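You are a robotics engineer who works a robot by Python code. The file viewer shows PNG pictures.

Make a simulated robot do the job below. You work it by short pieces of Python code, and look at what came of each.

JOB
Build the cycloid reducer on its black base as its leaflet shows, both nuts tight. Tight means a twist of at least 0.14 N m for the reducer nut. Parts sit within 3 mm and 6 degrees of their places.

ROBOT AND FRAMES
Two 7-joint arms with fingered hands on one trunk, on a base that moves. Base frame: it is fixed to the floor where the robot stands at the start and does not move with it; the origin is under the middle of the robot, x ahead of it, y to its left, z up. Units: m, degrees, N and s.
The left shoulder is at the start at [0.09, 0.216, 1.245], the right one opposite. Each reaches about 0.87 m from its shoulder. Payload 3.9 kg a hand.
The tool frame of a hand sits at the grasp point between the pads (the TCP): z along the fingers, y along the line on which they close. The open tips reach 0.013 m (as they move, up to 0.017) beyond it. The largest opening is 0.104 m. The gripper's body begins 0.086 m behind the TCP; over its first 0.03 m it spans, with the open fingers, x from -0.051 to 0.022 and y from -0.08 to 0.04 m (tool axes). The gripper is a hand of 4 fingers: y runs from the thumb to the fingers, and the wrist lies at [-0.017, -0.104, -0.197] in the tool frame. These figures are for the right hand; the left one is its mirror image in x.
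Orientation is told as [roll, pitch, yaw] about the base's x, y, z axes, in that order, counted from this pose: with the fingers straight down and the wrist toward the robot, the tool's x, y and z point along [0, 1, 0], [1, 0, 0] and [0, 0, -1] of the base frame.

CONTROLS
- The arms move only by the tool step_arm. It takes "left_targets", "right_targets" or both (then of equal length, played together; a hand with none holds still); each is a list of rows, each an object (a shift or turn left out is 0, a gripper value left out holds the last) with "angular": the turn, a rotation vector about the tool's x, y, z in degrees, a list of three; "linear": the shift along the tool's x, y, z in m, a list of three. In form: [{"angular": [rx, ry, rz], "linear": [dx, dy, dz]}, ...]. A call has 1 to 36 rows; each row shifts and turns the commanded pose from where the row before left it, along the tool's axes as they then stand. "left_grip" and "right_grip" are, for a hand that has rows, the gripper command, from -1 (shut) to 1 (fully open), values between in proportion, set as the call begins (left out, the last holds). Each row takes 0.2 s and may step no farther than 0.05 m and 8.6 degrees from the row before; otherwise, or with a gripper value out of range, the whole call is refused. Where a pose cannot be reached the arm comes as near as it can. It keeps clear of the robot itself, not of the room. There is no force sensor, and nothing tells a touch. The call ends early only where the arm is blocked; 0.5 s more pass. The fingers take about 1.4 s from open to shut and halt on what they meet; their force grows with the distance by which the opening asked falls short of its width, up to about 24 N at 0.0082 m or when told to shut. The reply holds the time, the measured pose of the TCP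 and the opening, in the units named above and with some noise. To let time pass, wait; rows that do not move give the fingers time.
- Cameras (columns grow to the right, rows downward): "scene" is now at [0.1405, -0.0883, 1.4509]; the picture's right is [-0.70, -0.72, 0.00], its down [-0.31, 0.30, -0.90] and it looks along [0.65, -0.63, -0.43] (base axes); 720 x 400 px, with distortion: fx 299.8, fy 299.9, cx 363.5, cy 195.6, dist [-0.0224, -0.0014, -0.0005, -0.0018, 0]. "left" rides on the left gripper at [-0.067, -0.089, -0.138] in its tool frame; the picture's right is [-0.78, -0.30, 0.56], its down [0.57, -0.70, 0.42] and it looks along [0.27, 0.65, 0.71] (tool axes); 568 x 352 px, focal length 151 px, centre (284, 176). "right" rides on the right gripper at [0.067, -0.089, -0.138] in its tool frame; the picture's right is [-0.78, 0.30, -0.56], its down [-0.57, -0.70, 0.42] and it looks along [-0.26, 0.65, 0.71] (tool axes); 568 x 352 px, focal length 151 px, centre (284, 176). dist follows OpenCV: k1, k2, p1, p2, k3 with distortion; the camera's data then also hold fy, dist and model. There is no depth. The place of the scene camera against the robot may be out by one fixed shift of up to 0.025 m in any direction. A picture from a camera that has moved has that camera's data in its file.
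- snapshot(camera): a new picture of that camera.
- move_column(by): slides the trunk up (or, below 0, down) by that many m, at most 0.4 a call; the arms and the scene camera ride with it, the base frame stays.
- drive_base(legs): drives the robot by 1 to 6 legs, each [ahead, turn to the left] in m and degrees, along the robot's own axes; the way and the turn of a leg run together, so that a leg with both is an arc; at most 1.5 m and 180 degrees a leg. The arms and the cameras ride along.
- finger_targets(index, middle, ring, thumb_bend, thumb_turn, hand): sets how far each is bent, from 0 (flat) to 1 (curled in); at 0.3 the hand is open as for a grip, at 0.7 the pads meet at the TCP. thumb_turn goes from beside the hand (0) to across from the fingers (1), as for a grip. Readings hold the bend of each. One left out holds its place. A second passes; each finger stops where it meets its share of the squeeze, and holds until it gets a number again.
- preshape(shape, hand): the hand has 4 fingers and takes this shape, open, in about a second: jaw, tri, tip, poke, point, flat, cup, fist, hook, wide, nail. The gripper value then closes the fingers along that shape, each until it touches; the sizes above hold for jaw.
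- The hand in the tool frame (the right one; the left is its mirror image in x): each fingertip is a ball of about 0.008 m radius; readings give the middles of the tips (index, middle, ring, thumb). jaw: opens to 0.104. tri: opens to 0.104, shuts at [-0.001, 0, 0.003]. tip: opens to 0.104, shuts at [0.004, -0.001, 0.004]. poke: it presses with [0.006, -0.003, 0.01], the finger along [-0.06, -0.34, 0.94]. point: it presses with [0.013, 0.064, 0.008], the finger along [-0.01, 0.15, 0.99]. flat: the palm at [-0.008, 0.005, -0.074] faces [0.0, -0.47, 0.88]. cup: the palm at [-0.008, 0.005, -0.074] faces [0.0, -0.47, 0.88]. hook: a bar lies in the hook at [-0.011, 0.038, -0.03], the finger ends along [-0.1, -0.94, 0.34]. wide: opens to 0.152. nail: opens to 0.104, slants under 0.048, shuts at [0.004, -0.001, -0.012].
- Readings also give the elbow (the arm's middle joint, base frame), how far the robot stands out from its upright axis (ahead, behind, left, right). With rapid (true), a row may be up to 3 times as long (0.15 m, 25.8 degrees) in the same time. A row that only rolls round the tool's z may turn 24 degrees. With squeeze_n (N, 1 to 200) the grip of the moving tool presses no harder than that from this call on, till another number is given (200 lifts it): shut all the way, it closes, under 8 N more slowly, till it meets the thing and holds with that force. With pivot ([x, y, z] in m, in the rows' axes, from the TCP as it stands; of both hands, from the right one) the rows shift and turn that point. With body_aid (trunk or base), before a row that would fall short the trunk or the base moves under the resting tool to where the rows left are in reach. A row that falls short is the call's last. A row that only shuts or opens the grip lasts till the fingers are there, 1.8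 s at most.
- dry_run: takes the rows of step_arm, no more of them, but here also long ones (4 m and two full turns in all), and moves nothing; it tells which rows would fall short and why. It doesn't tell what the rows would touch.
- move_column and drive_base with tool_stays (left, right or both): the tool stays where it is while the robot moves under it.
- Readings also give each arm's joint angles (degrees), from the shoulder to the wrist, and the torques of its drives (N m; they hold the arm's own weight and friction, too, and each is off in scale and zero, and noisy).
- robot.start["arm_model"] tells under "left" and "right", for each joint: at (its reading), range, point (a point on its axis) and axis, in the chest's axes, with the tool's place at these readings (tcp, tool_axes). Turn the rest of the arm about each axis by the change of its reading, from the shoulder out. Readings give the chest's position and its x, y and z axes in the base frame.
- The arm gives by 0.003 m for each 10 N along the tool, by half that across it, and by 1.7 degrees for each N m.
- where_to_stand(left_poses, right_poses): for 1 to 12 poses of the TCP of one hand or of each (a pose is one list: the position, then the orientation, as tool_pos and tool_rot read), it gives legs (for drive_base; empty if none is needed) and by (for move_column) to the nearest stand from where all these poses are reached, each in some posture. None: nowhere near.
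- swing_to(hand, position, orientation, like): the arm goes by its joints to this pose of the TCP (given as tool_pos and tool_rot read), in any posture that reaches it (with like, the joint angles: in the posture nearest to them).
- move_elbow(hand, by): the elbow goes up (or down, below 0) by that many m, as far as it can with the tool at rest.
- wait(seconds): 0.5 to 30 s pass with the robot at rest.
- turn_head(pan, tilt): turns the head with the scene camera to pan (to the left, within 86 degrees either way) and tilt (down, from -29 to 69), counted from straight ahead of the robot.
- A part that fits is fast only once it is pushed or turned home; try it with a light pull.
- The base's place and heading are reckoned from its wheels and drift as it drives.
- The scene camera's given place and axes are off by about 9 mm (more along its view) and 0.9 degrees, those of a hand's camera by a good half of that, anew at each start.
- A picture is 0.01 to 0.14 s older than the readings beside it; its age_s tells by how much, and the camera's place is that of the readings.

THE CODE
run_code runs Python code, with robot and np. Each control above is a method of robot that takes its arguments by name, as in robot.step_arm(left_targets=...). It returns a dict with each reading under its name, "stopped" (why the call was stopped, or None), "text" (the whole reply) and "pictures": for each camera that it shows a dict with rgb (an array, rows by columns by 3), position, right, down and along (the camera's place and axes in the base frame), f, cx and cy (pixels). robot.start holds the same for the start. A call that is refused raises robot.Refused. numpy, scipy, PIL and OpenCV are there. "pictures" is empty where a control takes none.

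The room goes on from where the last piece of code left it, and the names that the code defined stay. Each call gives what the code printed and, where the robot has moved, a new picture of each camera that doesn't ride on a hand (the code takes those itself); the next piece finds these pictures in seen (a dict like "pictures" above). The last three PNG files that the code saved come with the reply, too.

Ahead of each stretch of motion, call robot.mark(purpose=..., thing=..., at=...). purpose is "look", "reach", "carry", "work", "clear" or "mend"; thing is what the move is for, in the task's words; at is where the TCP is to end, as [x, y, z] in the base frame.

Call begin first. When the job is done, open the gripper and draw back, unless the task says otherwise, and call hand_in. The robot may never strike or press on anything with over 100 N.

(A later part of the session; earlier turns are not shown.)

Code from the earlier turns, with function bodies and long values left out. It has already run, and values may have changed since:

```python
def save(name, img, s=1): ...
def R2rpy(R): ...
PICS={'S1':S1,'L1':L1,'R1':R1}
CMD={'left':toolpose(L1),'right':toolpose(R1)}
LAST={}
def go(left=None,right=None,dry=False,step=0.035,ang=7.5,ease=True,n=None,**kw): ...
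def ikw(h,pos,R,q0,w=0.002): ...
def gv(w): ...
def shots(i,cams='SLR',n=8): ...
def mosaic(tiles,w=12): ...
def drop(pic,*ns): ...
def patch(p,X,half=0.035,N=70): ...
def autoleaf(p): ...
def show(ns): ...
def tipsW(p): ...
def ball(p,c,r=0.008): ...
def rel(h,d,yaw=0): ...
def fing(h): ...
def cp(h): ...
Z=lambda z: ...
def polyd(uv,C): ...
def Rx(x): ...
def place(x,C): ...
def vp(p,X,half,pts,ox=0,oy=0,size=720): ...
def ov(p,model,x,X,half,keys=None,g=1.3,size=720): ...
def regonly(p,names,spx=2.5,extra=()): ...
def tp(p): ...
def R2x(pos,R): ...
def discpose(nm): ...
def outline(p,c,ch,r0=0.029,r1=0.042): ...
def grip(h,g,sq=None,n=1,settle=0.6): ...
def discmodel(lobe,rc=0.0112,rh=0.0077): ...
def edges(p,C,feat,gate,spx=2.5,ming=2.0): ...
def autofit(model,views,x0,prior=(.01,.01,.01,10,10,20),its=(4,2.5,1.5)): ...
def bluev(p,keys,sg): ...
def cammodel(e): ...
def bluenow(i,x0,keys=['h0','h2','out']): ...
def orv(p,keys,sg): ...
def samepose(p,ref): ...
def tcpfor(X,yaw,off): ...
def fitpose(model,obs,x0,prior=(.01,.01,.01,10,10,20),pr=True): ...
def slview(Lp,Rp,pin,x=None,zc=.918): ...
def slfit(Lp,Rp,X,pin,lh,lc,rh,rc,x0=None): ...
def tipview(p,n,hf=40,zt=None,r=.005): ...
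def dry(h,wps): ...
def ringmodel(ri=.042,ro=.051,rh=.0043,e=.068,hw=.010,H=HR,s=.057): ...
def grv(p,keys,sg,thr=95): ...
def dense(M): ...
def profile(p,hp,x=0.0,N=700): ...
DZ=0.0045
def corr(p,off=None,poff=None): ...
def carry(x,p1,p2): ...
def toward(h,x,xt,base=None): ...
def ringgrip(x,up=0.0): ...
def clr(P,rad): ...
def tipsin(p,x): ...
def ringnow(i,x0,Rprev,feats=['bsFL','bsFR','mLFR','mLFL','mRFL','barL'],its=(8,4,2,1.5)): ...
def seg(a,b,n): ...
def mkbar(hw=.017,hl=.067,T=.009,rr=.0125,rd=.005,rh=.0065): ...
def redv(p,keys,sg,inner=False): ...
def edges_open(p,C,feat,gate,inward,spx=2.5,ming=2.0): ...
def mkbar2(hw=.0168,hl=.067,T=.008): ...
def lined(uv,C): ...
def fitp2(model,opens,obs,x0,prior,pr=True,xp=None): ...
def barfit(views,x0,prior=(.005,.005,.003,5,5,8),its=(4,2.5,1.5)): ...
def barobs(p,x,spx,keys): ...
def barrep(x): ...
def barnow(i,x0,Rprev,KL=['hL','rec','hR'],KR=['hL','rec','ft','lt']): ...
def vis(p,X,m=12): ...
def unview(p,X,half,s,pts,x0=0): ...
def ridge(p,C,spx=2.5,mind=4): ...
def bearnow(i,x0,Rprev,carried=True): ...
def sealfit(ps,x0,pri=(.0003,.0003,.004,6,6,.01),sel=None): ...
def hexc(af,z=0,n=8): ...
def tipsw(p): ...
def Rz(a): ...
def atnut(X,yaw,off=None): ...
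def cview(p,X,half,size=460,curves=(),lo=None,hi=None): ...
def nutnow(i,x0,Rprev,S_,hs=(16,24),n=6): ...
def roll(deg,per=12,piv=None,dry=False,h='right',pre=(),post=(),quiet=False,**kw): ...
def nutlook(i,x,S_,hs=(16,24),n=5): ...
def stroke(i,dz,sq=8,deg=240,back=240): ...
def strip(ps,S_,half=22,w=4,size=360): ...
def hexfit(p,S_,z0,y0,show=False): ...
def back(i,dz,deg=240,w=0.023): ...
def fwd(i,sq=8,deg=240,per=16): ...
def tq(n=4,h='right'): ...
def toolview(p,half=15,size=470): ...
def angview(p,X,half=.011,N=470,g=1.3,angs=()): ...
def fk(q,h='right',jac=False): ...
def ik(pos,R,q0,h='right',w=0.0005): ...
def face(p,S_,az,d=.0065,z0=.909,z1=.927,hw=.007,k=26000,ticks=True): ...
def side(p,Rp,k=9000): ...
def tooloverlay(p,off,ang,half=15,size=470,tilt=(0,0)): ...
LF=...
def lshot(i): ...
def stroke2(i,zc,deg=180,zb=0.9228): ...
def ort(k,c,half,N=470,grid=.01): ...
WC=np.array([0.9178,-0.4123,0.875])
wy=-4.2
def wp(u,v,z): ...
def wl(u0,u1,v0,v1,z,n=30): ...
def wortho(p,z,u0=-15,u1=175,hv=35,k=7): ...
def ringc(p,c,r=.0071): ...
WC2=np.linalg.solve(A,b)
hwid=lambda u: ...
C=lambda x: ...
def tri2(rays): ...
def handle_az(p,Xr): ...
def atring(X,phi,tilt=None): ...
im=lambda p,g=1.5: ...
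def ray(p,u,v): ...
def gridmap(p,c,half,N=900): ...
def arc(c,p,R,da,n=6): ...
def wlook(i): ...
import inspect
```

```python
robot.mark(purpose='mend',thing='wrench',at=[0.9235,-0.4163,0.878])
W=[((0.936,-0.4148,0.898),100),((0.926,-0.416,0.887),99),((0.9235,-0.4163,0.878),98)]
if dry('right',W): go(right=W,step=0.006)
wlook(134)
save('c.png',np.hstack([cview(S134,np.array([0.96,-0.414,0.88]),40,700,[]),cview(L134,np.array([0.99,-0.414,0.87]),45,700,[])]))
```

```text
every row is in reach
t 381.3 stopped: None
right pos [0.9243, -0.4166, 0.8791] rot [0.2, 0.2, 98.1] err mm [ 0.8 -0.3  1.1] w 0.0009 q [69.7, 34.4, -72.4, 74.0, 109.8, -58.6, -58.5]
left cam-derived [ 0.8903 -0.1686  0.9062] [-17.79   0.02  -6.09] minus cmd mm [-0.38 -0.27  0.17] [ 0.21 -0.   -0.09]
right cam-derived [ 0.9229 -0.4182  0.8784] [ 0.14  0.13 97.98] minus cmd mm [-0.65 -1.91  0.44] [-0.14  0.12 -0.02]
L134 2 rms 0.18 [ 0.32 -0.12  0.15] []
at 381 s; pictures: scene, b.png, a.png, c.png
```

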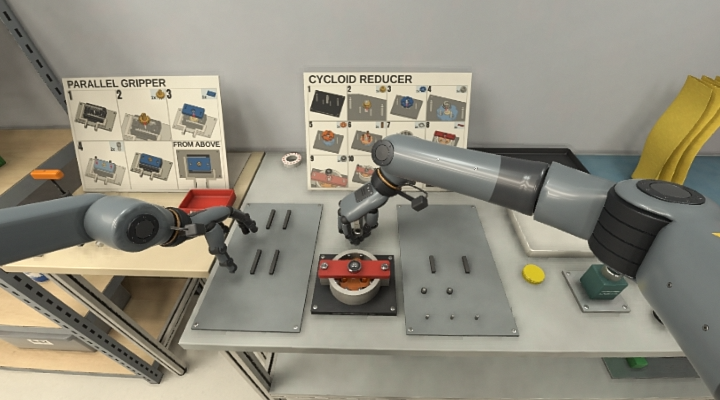

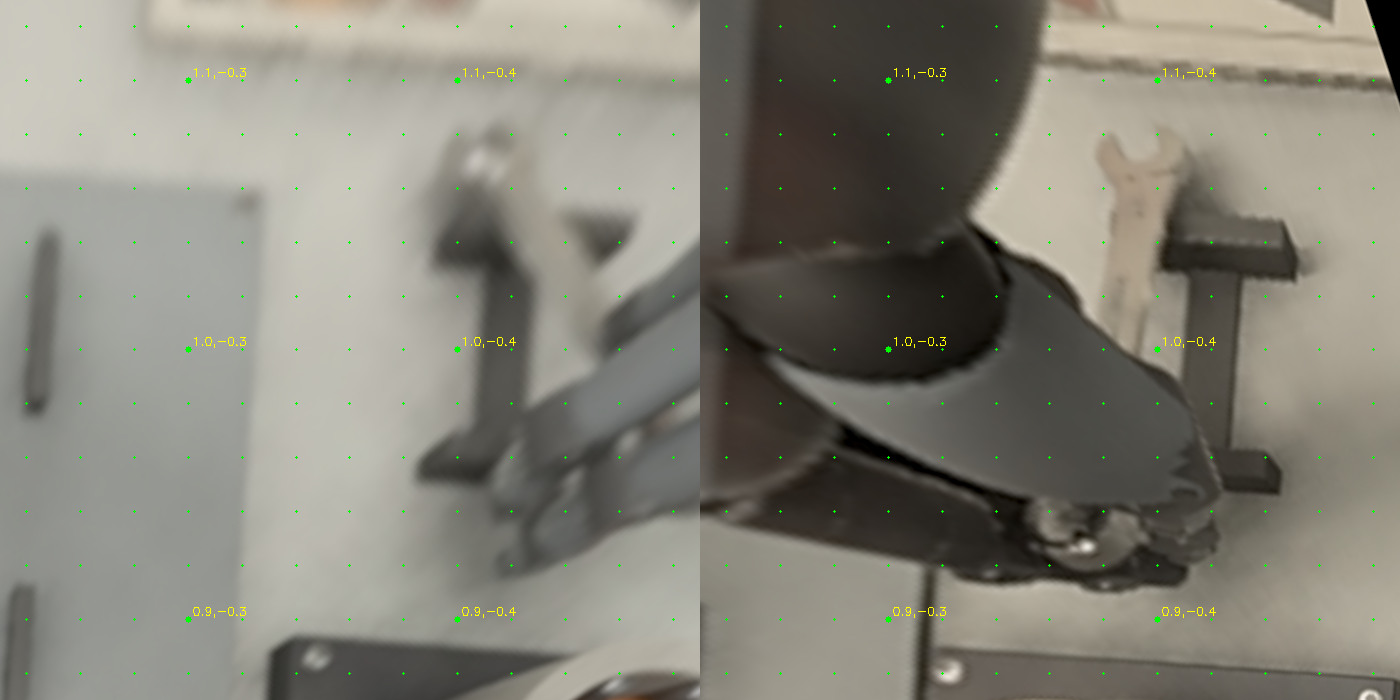

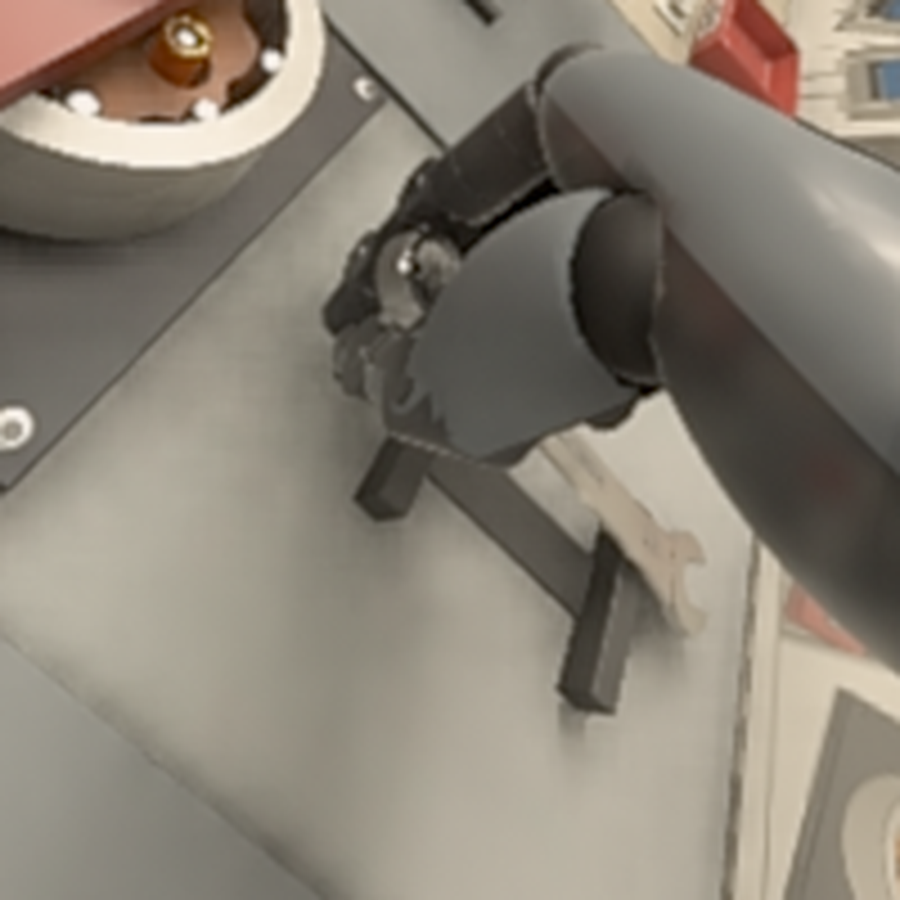

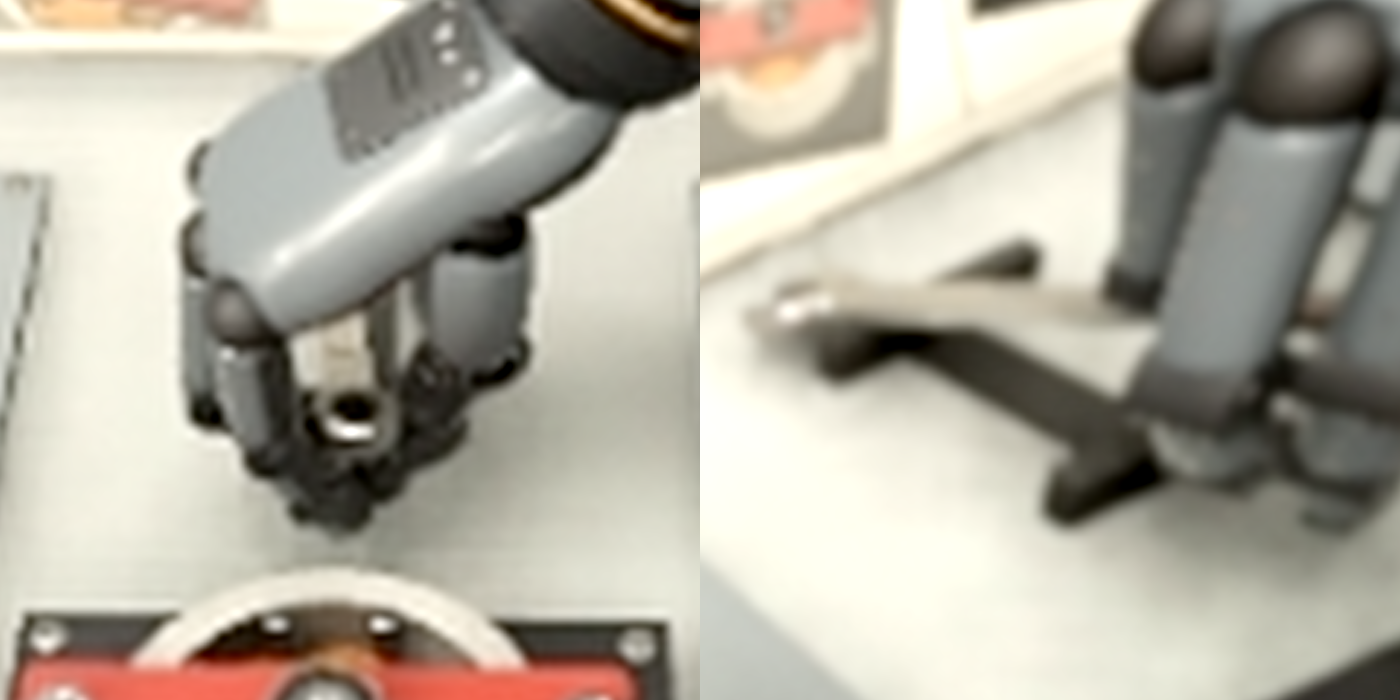

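```python
robot.mark(purpose='mend',thing='wrench',at=[0.9235,-0.4163,0.878])
T=[]
for k,w in enumerate([0.007,0.013,0.019]):
    grip('right',gv(w),settle=0)
    Sp,=shots(1350+k,'S'); T.append(cview(Sp,np.array([0.96,-0.414,0.88]),40,460,[]))
save('c.png',np.hstack(T))
wlook(135)
```

```text
t 382.3 stopped: None
right pos [0.9242, -0.4164, 0.8793] rot [0.2, 0.2, 98.1] err mm [ 0.7 -0.1  1.3] w 0.0059 q [69.7, 34.4, -72.4, 74.0, 109.8, -58.6, -58.5]
tips [[0.0079, 0.0118, 0.0042], [-0.0106, 0.0097, 0.0039], [-0.0298, -0.0065, -0.0542], [0.0009, -0.0119, 0.0025]] bend [0.67, 0.67, 0.95, 0.68, 1.0] tq [19.12, 3.66, 10.4, 1.7, -0.16, 0.29, -0.11]
t 382.9 stopped: None
right pos [0.9242, -0.4164, 0.8792] rot [0.2, 0.2, 98.1] err mm [ 0.7 -0.1  1.2] w 0.0117 q [69.7, 34.4, -72.4, 74.0, 109.8, -58.6, -58.5]
tips [[0.008, 0.0153, 0.0041], [-0.0114, 0.0139, 0.0045], [-0.0298, -0.0065, -0.0542], [-0.0002, -0.0152, 0.0036]] bend [0.64, 0.65, 0.95, 0.65, 1.0] tq [19.14, 4.0, 10.4, 1.63, -0.17, 0.29, -0.13]
t 383.5 stopped: None
right pos [0.9242, -0.4164, 0.8794] rot [0.2, 0.2, 98.1] err mm [ 0.7 -0.1  1.4] w 0.0171 q [69.7, 34.4, -72.4, 74.0, 109.8, -58.6, -58.5]
tips [[0.0072, 0.0178, 0.0035], [-0.0109, 0.0174, 0.0034], [-0.0298, -0.0065, -0.0542], [-0.0003, -0.018, 0.0027]] bend [0.62, 0.63, 0.95, 0.63, 1.0] tq [19.2, 3.94, 10.13, 1.64, -0.17, 0.26, -0.14]
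left cam-derived [ 0.8902 -0.1687  0.9062] [-1.779e+01  1.000e-02 -6.090e+00] minus cmd mm [-0.47 -0.37  0.18] [ 0.21 -0.01 -0.09]
right cam-derived [ 0.9227 -0.4181  0.8788] [ 0.13  0.11 98.  ] minus cmd mm [-0.76 -1.76  0.77] [-0.13  0.12 -0.  ]
L135 2 rms 0.21 [ 0.33 -0.09  0.15] []
at 384 s; pictures: scene, c.png, b.png, a.png
```

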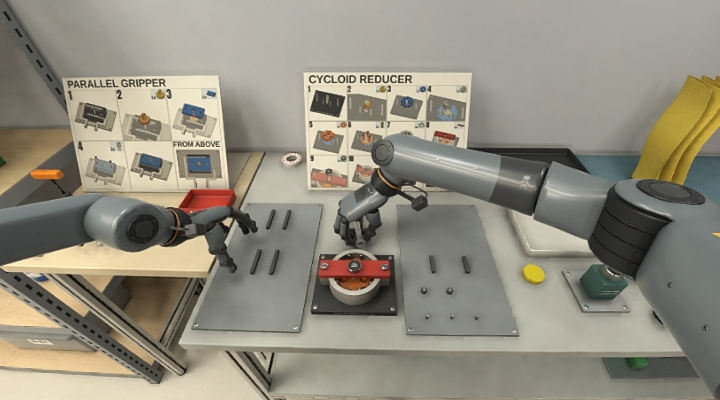

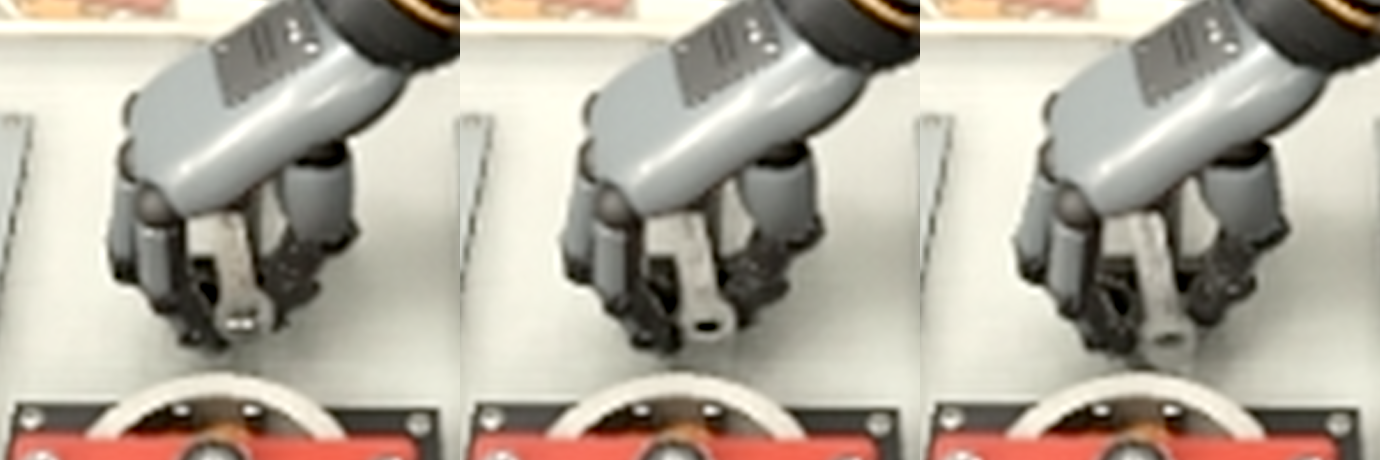

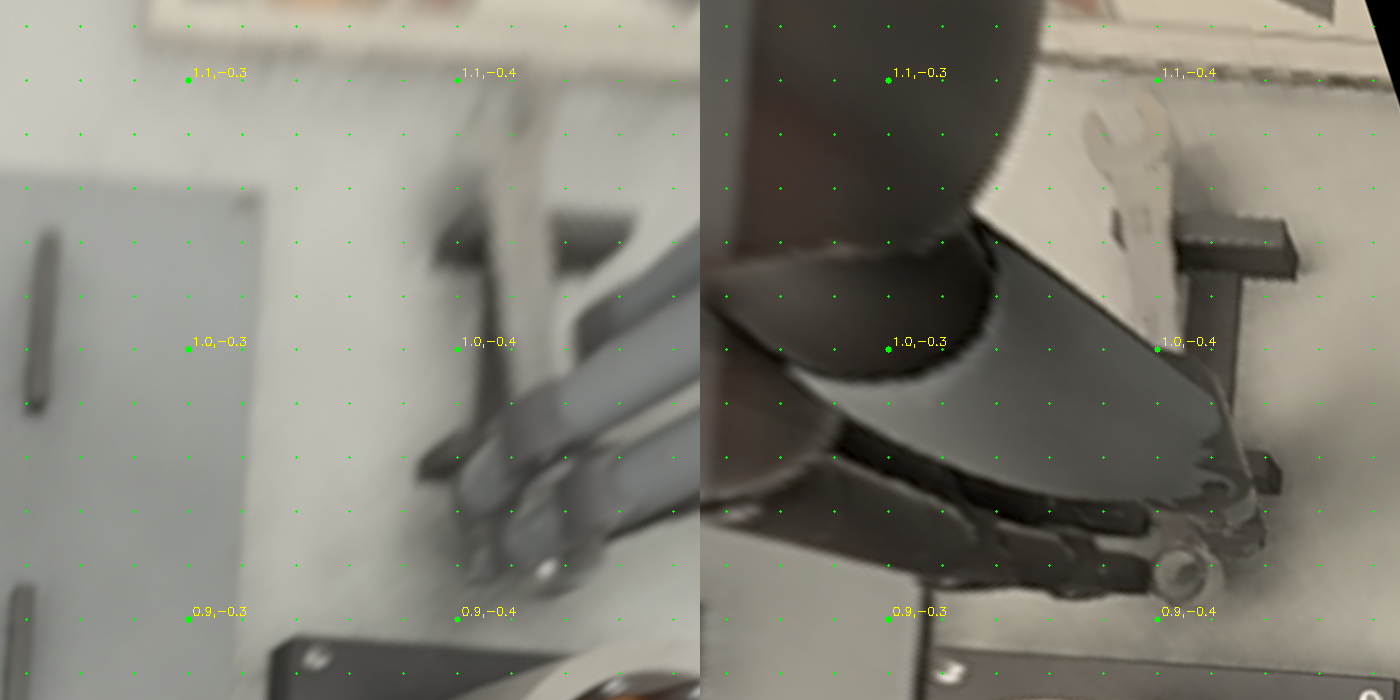

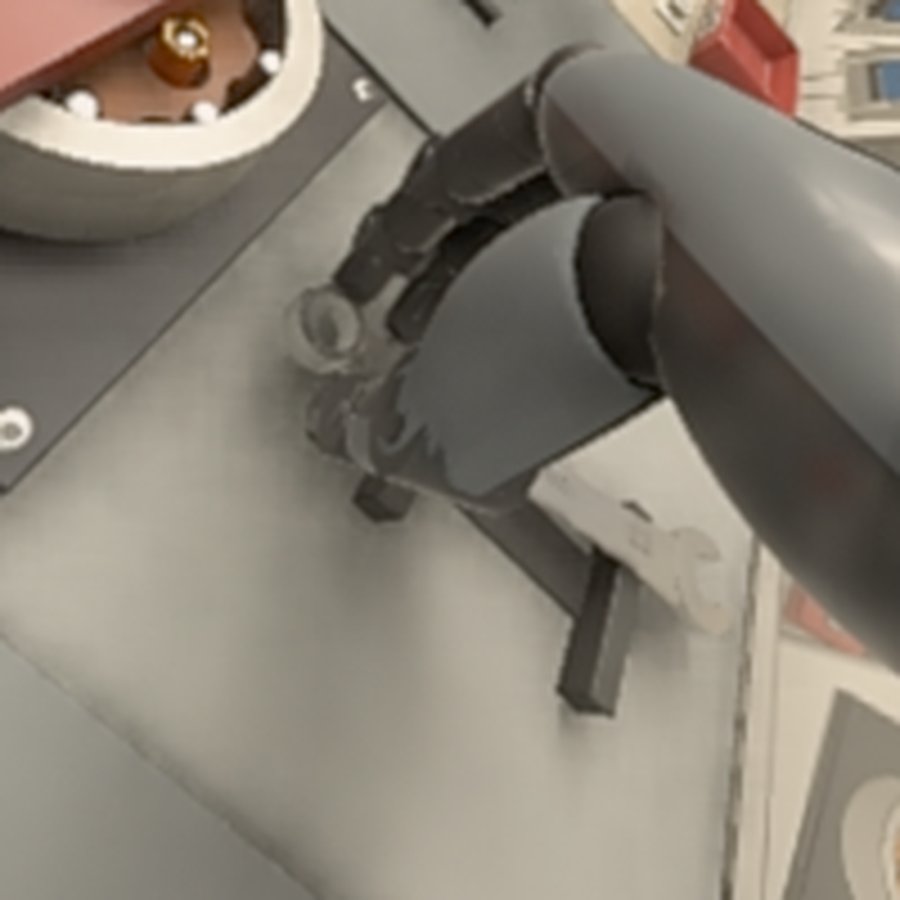

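```python
for i in range(120,136):
    p=PICS.get('R%d'%i)
    if p is None: continue
    a_,A_=tp(p); t=np.array(p['tips'])
    print(i,'cmd',p['cmd'][0].round(4),R2rpy(p['cmd'][1]).round(1),'tp',(a_-Z(DZ)).round(4),'tips',(t[[0,1,3]]*1000).round(1).tolist(),'ballz',((a_-Z(DZ)+t@A_.T)[[0,1,3],2]*1000).round(1), [k for k in 'SL' if k+str(i) in PICS])
```

```text
123 cmd [ 0.8259 -0.3525  0.9158] [ 0.  0. -2.] tp [ 0.8264 -0.3505  0.9096] tips [[9.7, 19.0, -11.8], [-10.8, -4.5, -46.9], [1.0, -20.8, -13.1]] ballz [921.5 956.5 922.7] ['L']
124 cmd [ 0.8259 -0.3525  0.9156] [ 0.  0. -2.] tp [ 0.8261 -0.3517  0.91  ] tips [[8.9, 17.4, -11.7], [-10.8, -2.3, -46.8], [0.5, -21.3, -14.4]] ballz [921.8 956.8 924.4] ['L']
125 cmd [ 0.9806 -0.4169  0.901 ] [ 0.   0.  85.8] tp [ 0.9809 -0.4174  0.8953] tips [[8.8, 23.9, 2.6], [-10.7, 24.5, 4.1], [1.0, -25.7, 3.2]] ballz [892.8 891.4 891.9] ['S', 'L']
126 cmd [ 0.9808 -0.4147  0.8788] [ 0.   0.  85.8] tp [ 0.9811 -0.4155  0.8731] tips [[8.9, 24.6, 3.7], [-10.9, 24.4, 3.6], [0.4, -25.7, 3.9]] ballz [869.5 869.7 869.1] []
127 cmd [ 0.9808 -0.4147  0.8788] [ 0.   0.  85.8] tp [ 0.9811 -0.4155  0.8731] tips [[7.5, 12.5, 3.7], [-10.7, 12.2, 4.3], [0.0, -12.2, 3.4]] ballz [869.5 868.9 869.7] ['L']
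128 cmd [ 0.8858 -0.3421  0.9371] [ 0.   0.  99.6] tp [ 0.8857 -0.3419  0.9308] tips [[7.3, 6.9, 4.6], [-11.1, 3.9, 1.2], [0.7, -3.1, 0.9]] ballz [926.2 929.7 929.9] ['S', 'L']
129 cmd [ 0.9038 -0.3501  0.9171] [ 0.  0. 94.] tp [ 0.9031 -0.3495  0.9111] tips [[7.3, 6.9, 4.6], [-11.1, 3.9, 1.2], [0.7, -3.1, 0.9]] ballz [906.6 909.9 910.2] ['S', 'L']
130 cmd [ 0.9385 -0.2596  0.9171] [ 0.  0. 51.] tp [ 0.9395 -0.2605  0.9104] tips [[7.3, 6.9, 4.6], [-11.1, 3.9, 1.2], [0.7, -3.1, 0.9]] ballz [905.8 909.3 909.5] ['S', 'L']
131 cmd [ 0.981  -0.3021  0.9091] [ 0.  0. 51.] tp [ 0.9809 -0.3021  0.903 ] tips [[7.3, 6.4, 2.9], [-11.1, 3.9, 1.2], [0.7, -3.1, 0.9]] ballz [900.1 901.8 902.1] ['S', 'L']
132 cmd [ 0.981  -0.3021  0.9091] [ 0.  0. 51.] tp [ 0.9809 -0.3021  0.903 ] tips [[7.3, 6.4, 2.9], [-11.1, 3.9, 1.2], [0.7, -3.1, 0.9]] ballz [900.1 901.8 902.1] ['S', 'L']
133 cmd [ 0.9456 -0.4134  0.9091] [  0.   0. 101.] tp [ 0.946  -0.4146  0.9045] tips [[7.3, 6.4, 2.9], [-11.1, 3.9, 1.2], [0.7, -3.1, 0.9]] ballz [901.6 903.3 903.6] ['S', 'L']
134 cmd [ 0.9235 -0.4163  0.878 ] [ 0.  0. 98.] tp [ 0.9229 -0.4182  0.8739] tips [[7.3, 6.4, 2.9], [-11.1, 3.9, 1.2], [0.7, -3.1, 0.9]] ballz [871.  872.7 873. ] ['S', 'L']
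135 cmd [ 0.9235 -0.4163  0.878 ] [ 0.  0. 98.] tp [ 0.9227 -0.4181  0.8743] tips [[7.2, 17.8, 3.5], [-10.9, 17.4, 3.4], [-0.3, -18.0, 2.7]] ballz [870.8 870.8 871.6] ['S', 'L']
at 384 s; pictures: none, as the robot has not moved
```

```python
def tv(p,half=32,size=660,cur=True):
    a_,A_=tp(p); t=np.array(p['tips']); B=a_-Z(DZ)+t@A_.T
    return cview(p,a_-Z(DZ),half,size,[B[[0]],B[[1]],B[[3]]] if cur else [])
save('a.png',np.hstack([tv(R126),tv(R127)]))
save('b.png',np.hstack([cview(L125,np.array([0.98,-0.416,0.872]),36,660),cview(L127,np.array([0.98,-0.416,0.872]),36,660)]))
save('c.png',np.hstack([tv(R125),tv(R135)]))
```

```text
at 384 s; pictures: a.png, b.png, c.png
```

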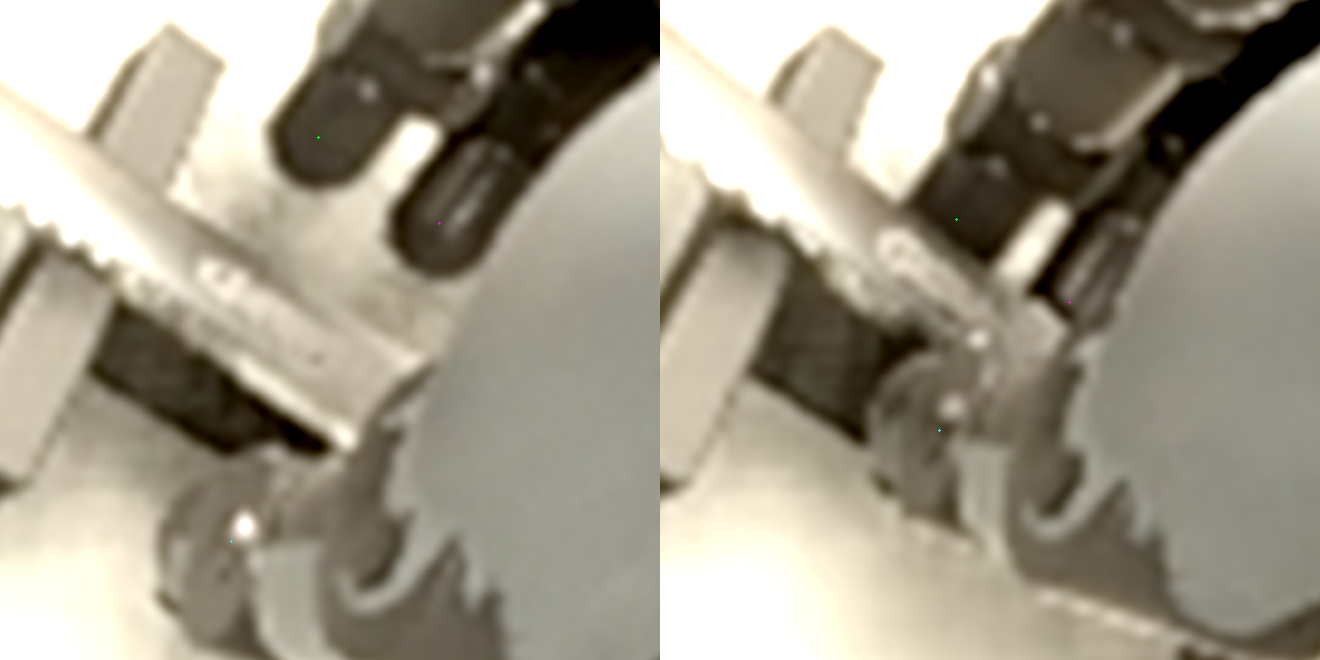

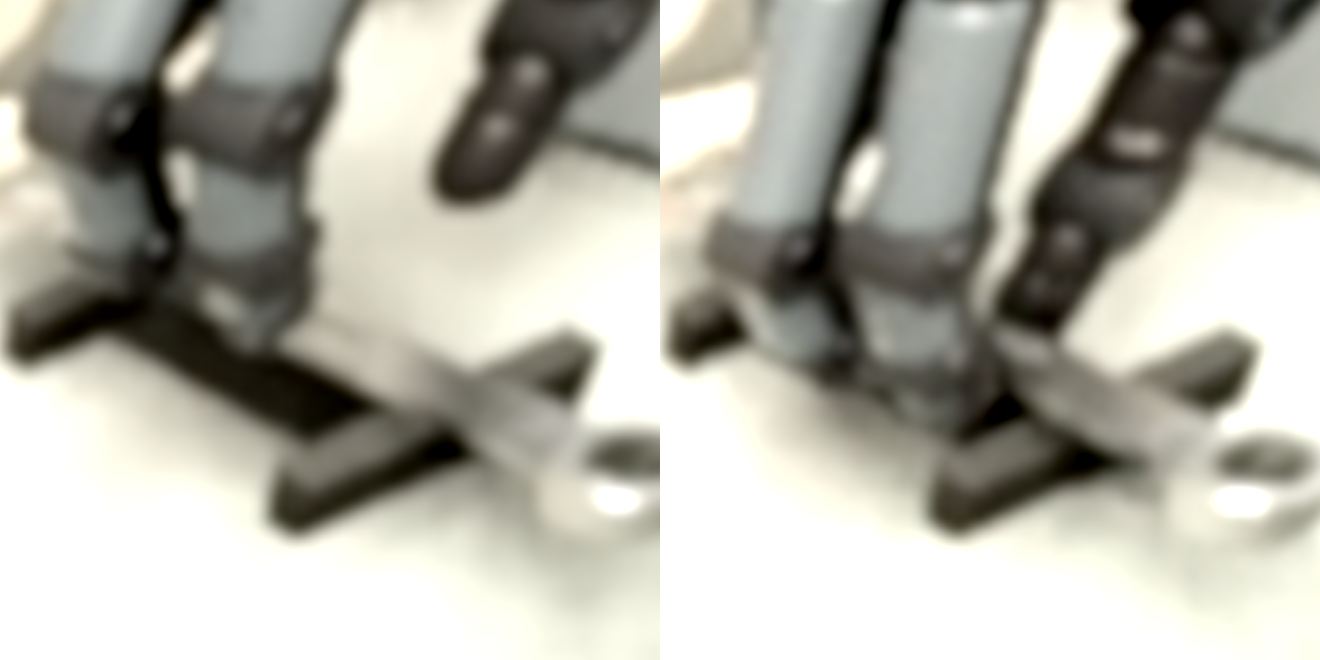

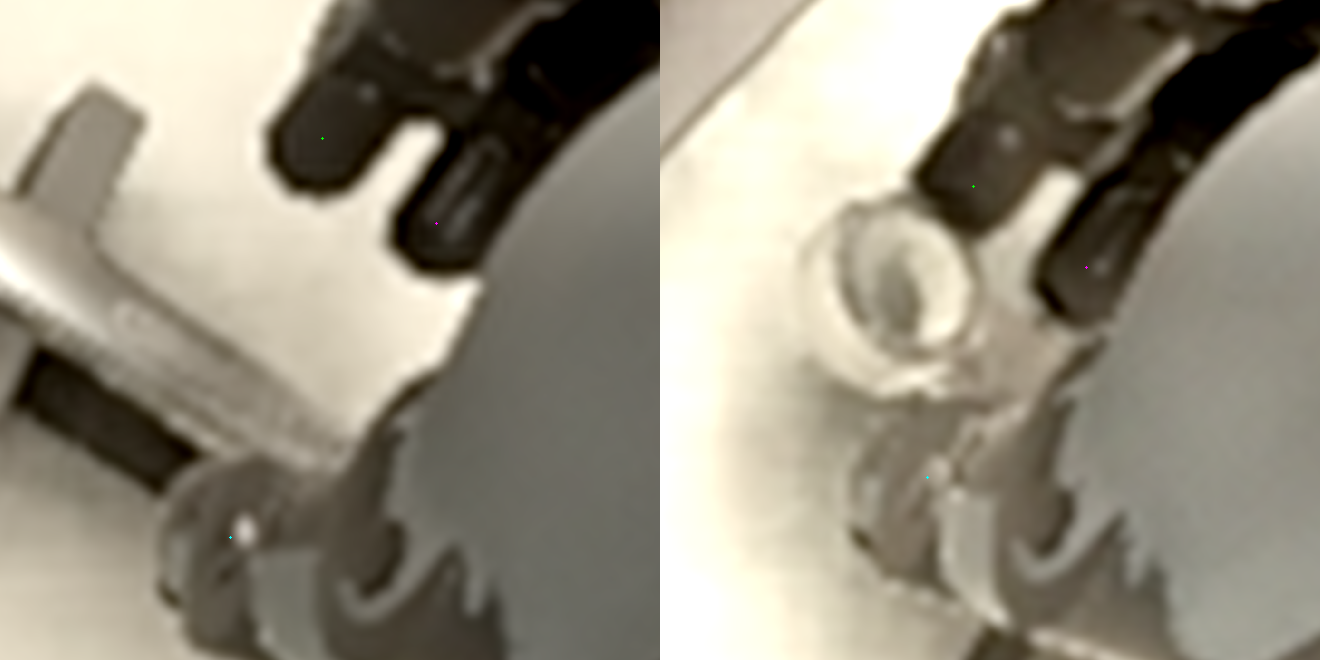

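```python
regonly(R135,['bsBL','bsBR','mLFL'])
print(tp(R135)[0]-Z(DZ)-R135['cmd'][0])
save('a.png',np.vstack([wortho(R135,872.5),wortho(R125,872.5)]))
save('b.png',np.vstack([wortho(L135,872.5),wortho(L125,872.5)]))
print(WC,WC2,wy)
```

```text
R135 2 rms 0.24 [0.26 0.43 0.03] []
[-0.00045478 -0.00131141 -0.00367009]
[ 0.9178 -0.4123  0.875 ] [ 0.91773348 -0.41242729  0.8749351 ] -4.2
at 384 s; pictures: a.png, b.png
```

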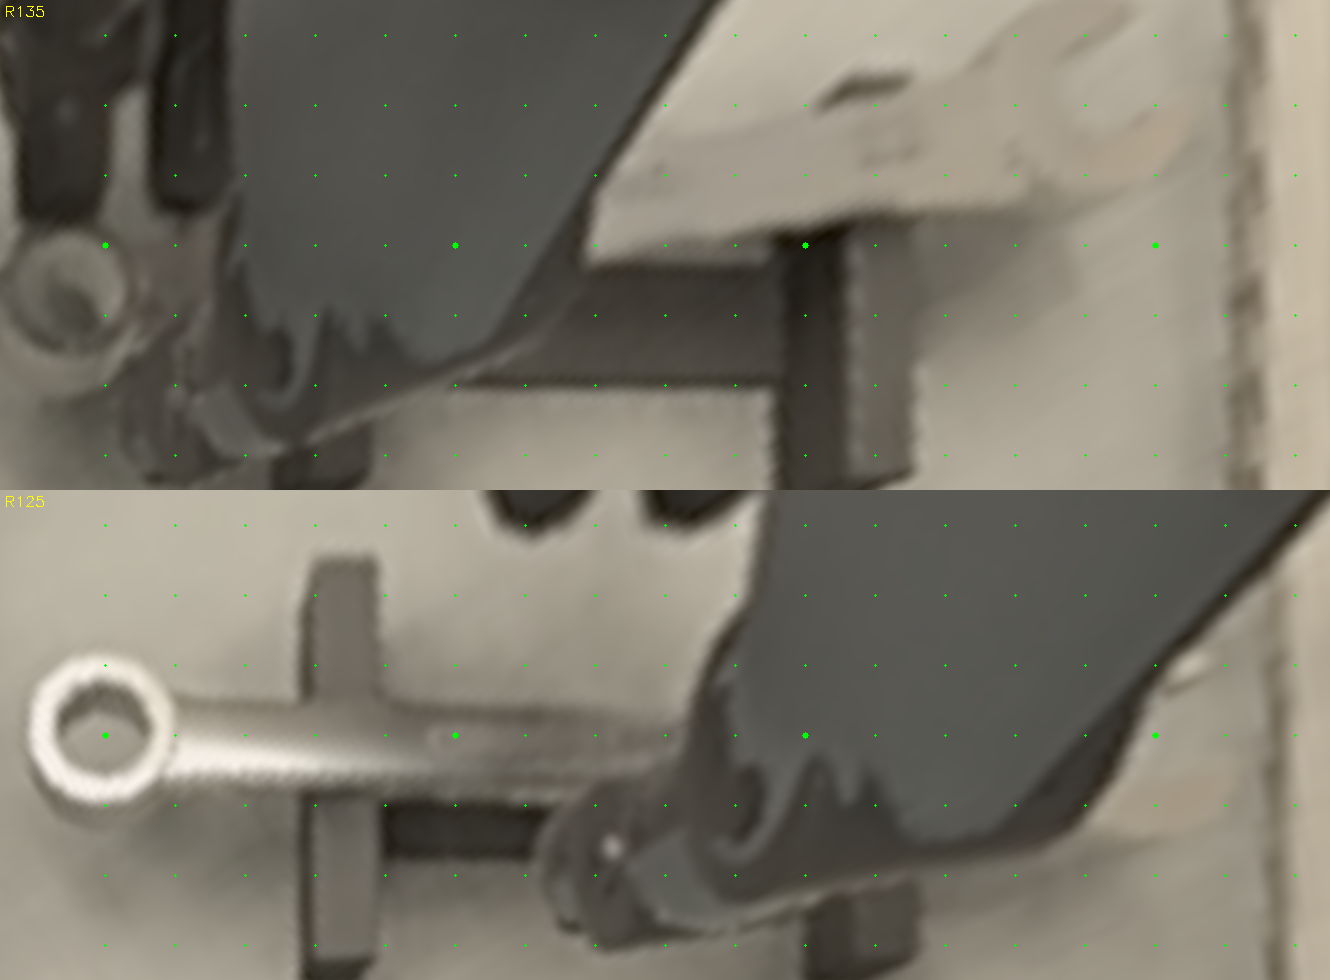

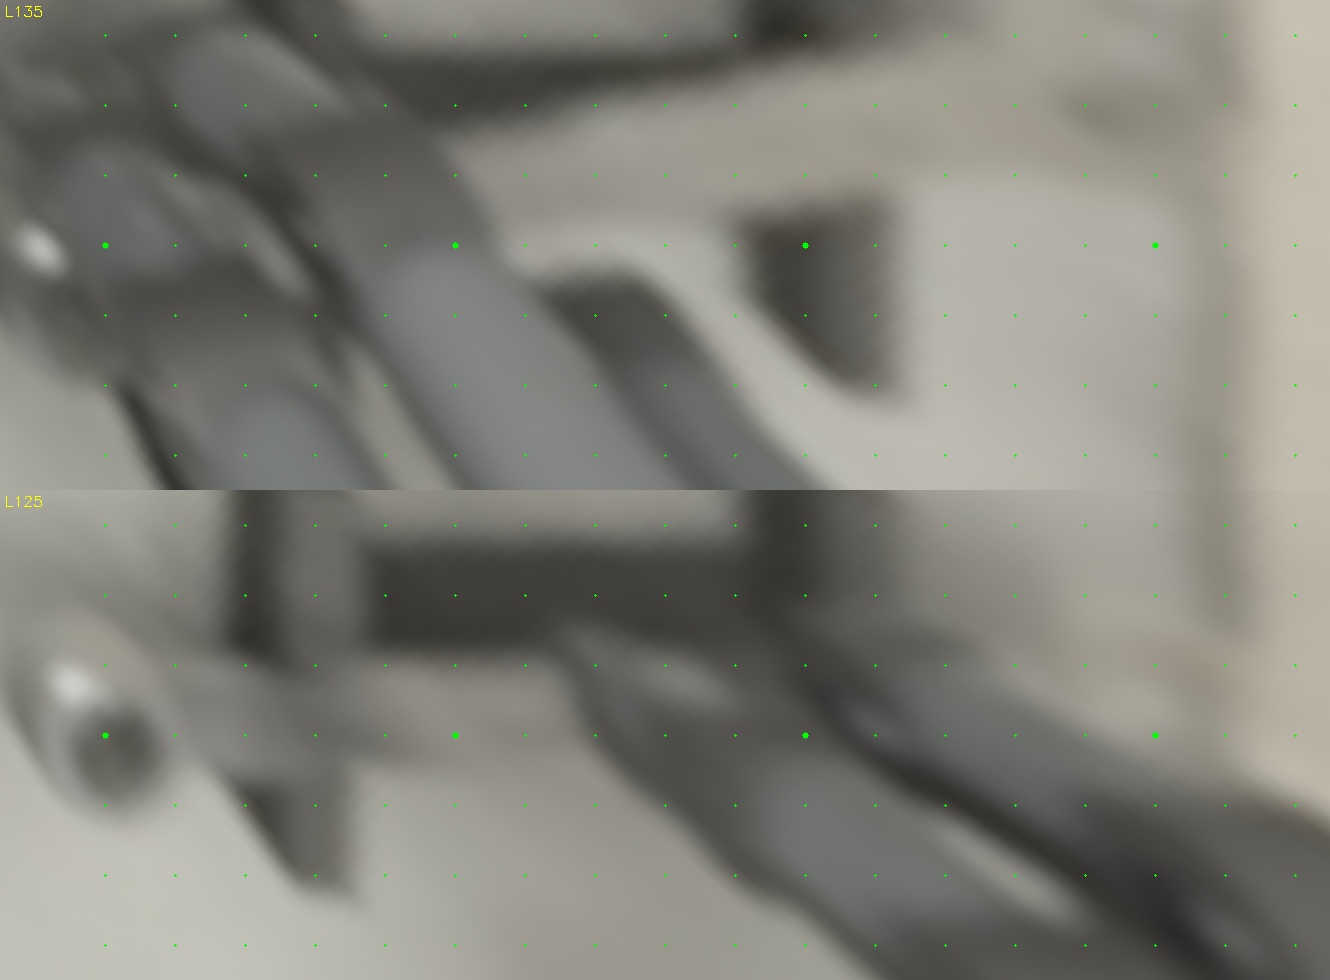

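```python
W0=wp(-5.5,-7.5,874.9); az=wy+10.1; print(W0,az)
UG=72
def wq(u,v,z): return np.r_[W0[:2],0]+Rz(az)@np.array([u/1000,v/1000,0])+[0,0,z/1000]
G=wq(UG,0,881.5); print(G)
p0=CMD['right'][0]
W=[(p0+[0,0,.001],98),(p0+[0.002,0,.016],98),(p0+[0.02,0.002,.027],97),(np.r_[G[:2]-[0.012,0.001],0.905],az+90),(np.r_[G[:2],0.899],az+90)]
ok=dry('right',W+[(G,az+90)])
if ok:
    robot.mark(purpose='mend',thing='wrench',at=list(map(float,G)))
    grip('right',gv(0.034),settle=0)
    go(right=W,step=0.015)
    shots(136,'SLR',8); regonly(L136,LF); regonly(R136,['bsBL','bsBR','mLFL'])
    print(tp(R136)[0]-Z(DZ)-R136['cmd'][0])
    save('a.png',np.vstack([wortho(R136,872.5),wortho(L136,872.5)]))
    save('b.png',im(R136,1.3),2)
```

```text
[ 0.91176548 -0.41937705  0.8749    ] 5.8999999999999995
[ 0.98338409 -0.41197599  0.8815    ]
every row is in reach
t 384.3 stopped: None
right pos [0.9242, -0.4165, 0.8793] rot [0.2, 0.2, 98.1] err mm [ 0.7 -0.2  1.3] w 0.0313 q [69.7, 34.4, -72.4, 74.0, 109.8, -58.6, -58.5]
tips [[0.0093, 0.0246, 0.0032], [-0.0114, 0.0249, 0.0036], [-0.0298, -0.0065, -0.0542], [-0.0007, -0.0252, 0.0028]] bend [0.57, 0.57, 0.95, 0.59, 1.0] tq [19.03, 3.55, 10.17, 1.7, -0.17, 0.3, -0.09]
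t 386.0 stopped: None
right pos [0.984, -0.4115, 0.9003] rot [0.3, 0.1, 96.0] err mm [0.6 0.5 1.3] w 0.0315 q [74.5, 21.8, -66.8, 48.5, 111.0, -67.1, -66.9]
left cam-derived [ 0.8905 -0.1685  0.9062] [-1.778e+01  1.000e-02 -6.080e+00] minus cmd mm [-0.26 -0.14  0.18] [ 0.22 -0.01 -0.08]
right cam-derived [ 0.9833 -0.4121  0.8986] [ 0.3   0.   95.99] minus cmd mm [-0.1  -0.1  -0.35] [-0.03  0.29  0.09]
L136 2 rms 0.13 [ 0.27 -0.06  0.09] []
R136 3 rms 0.21 [-0.74 -0.02 -0.01] []
[-0.00089836 -0.00015356 -0.00489867]
at 386 s; pictures: scene, a.png, b.png
```

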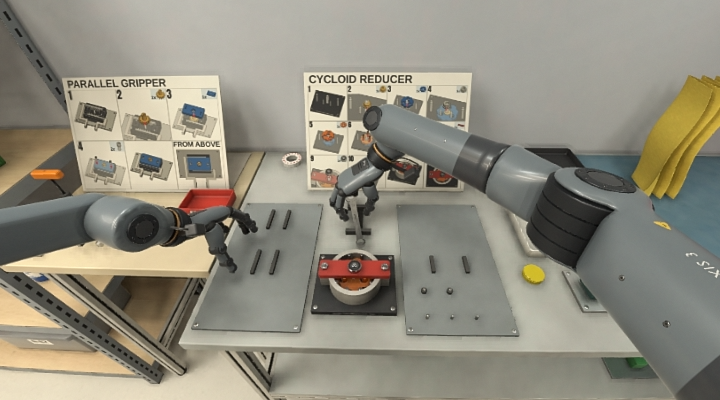

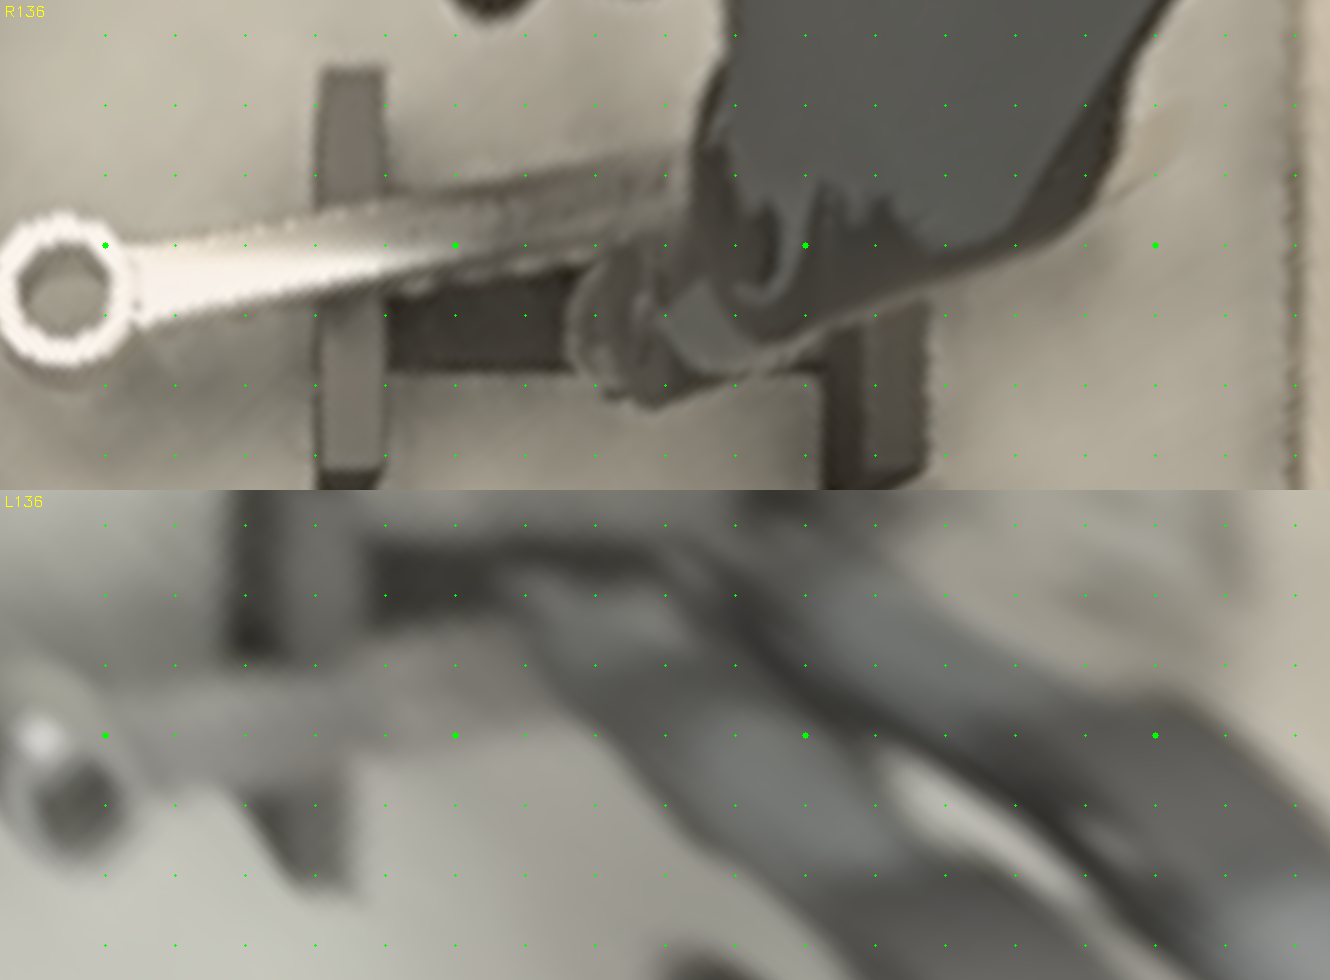

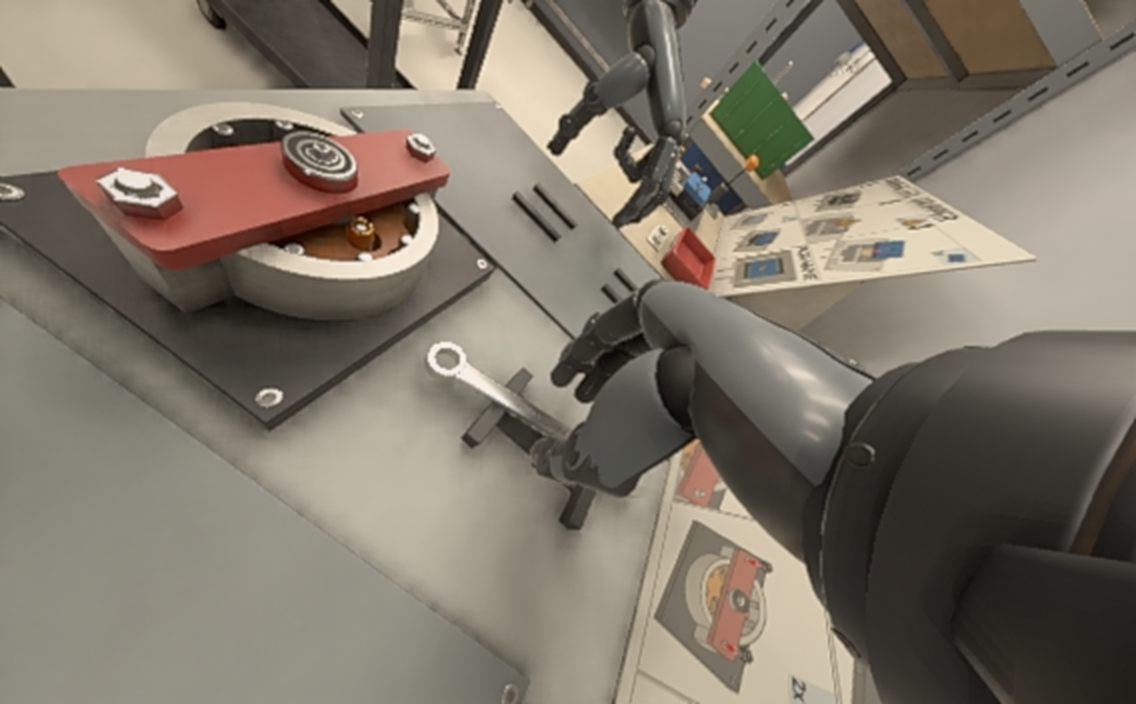

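```python
G=wq(UG,0.2,880.3)+[0.0005,0,0]
go(right=[(G,az+90)],step=0.007)
shots(137,'R',8); regonly(R137,['bsBL','bsBR','mLFL'])
def balls(p):
    a_,A_=tp(p); t=np.array(p['tips']); return (a_-Z(DZ)+t@A_.T)[[0,1,3]]
print(tp(R137)[0]-Z(DZ)-R137['cmd'][0]); print(((balls(R137)-W0)@Rz(az)*1000).round(1), balls(R137)[:,2])
save('a.png',np.vstack([wortho(R137,872.5),wortho(R136,872.5)]))
```

```text
t 387.4 stopped: None
right pos [0.9841, -0.4135, 0.8805] rot [0.2, 0.1, 96.0] err mm [ 0.2 -1.7  0.2] w 0.0315 q [73.5, 19.4, -66.4, 44.6, 110.3, -66.9, -69.4]
right cam-derived [ 0.9849 -0.4132  0.8803] [1.000e-01 8.000e-02 9.591e+01] minus cmd mm [ 1.05 -1.42 -0.04] [-0.09  0.09  0.01]
R137 2 rms 0.29 [-1.18  0.14  0.07] []
[-0.00020942 -0.00126834 -0.00450273]
[[ 62.8  23.5  -2.3]
 [ 83.5  23.8  -2.8]
 [ 72.9 -26.3  -1.9]] [0.8725834  0.87213771 0.8730308 ]
at 387 s; pictures: scene, a.png
```

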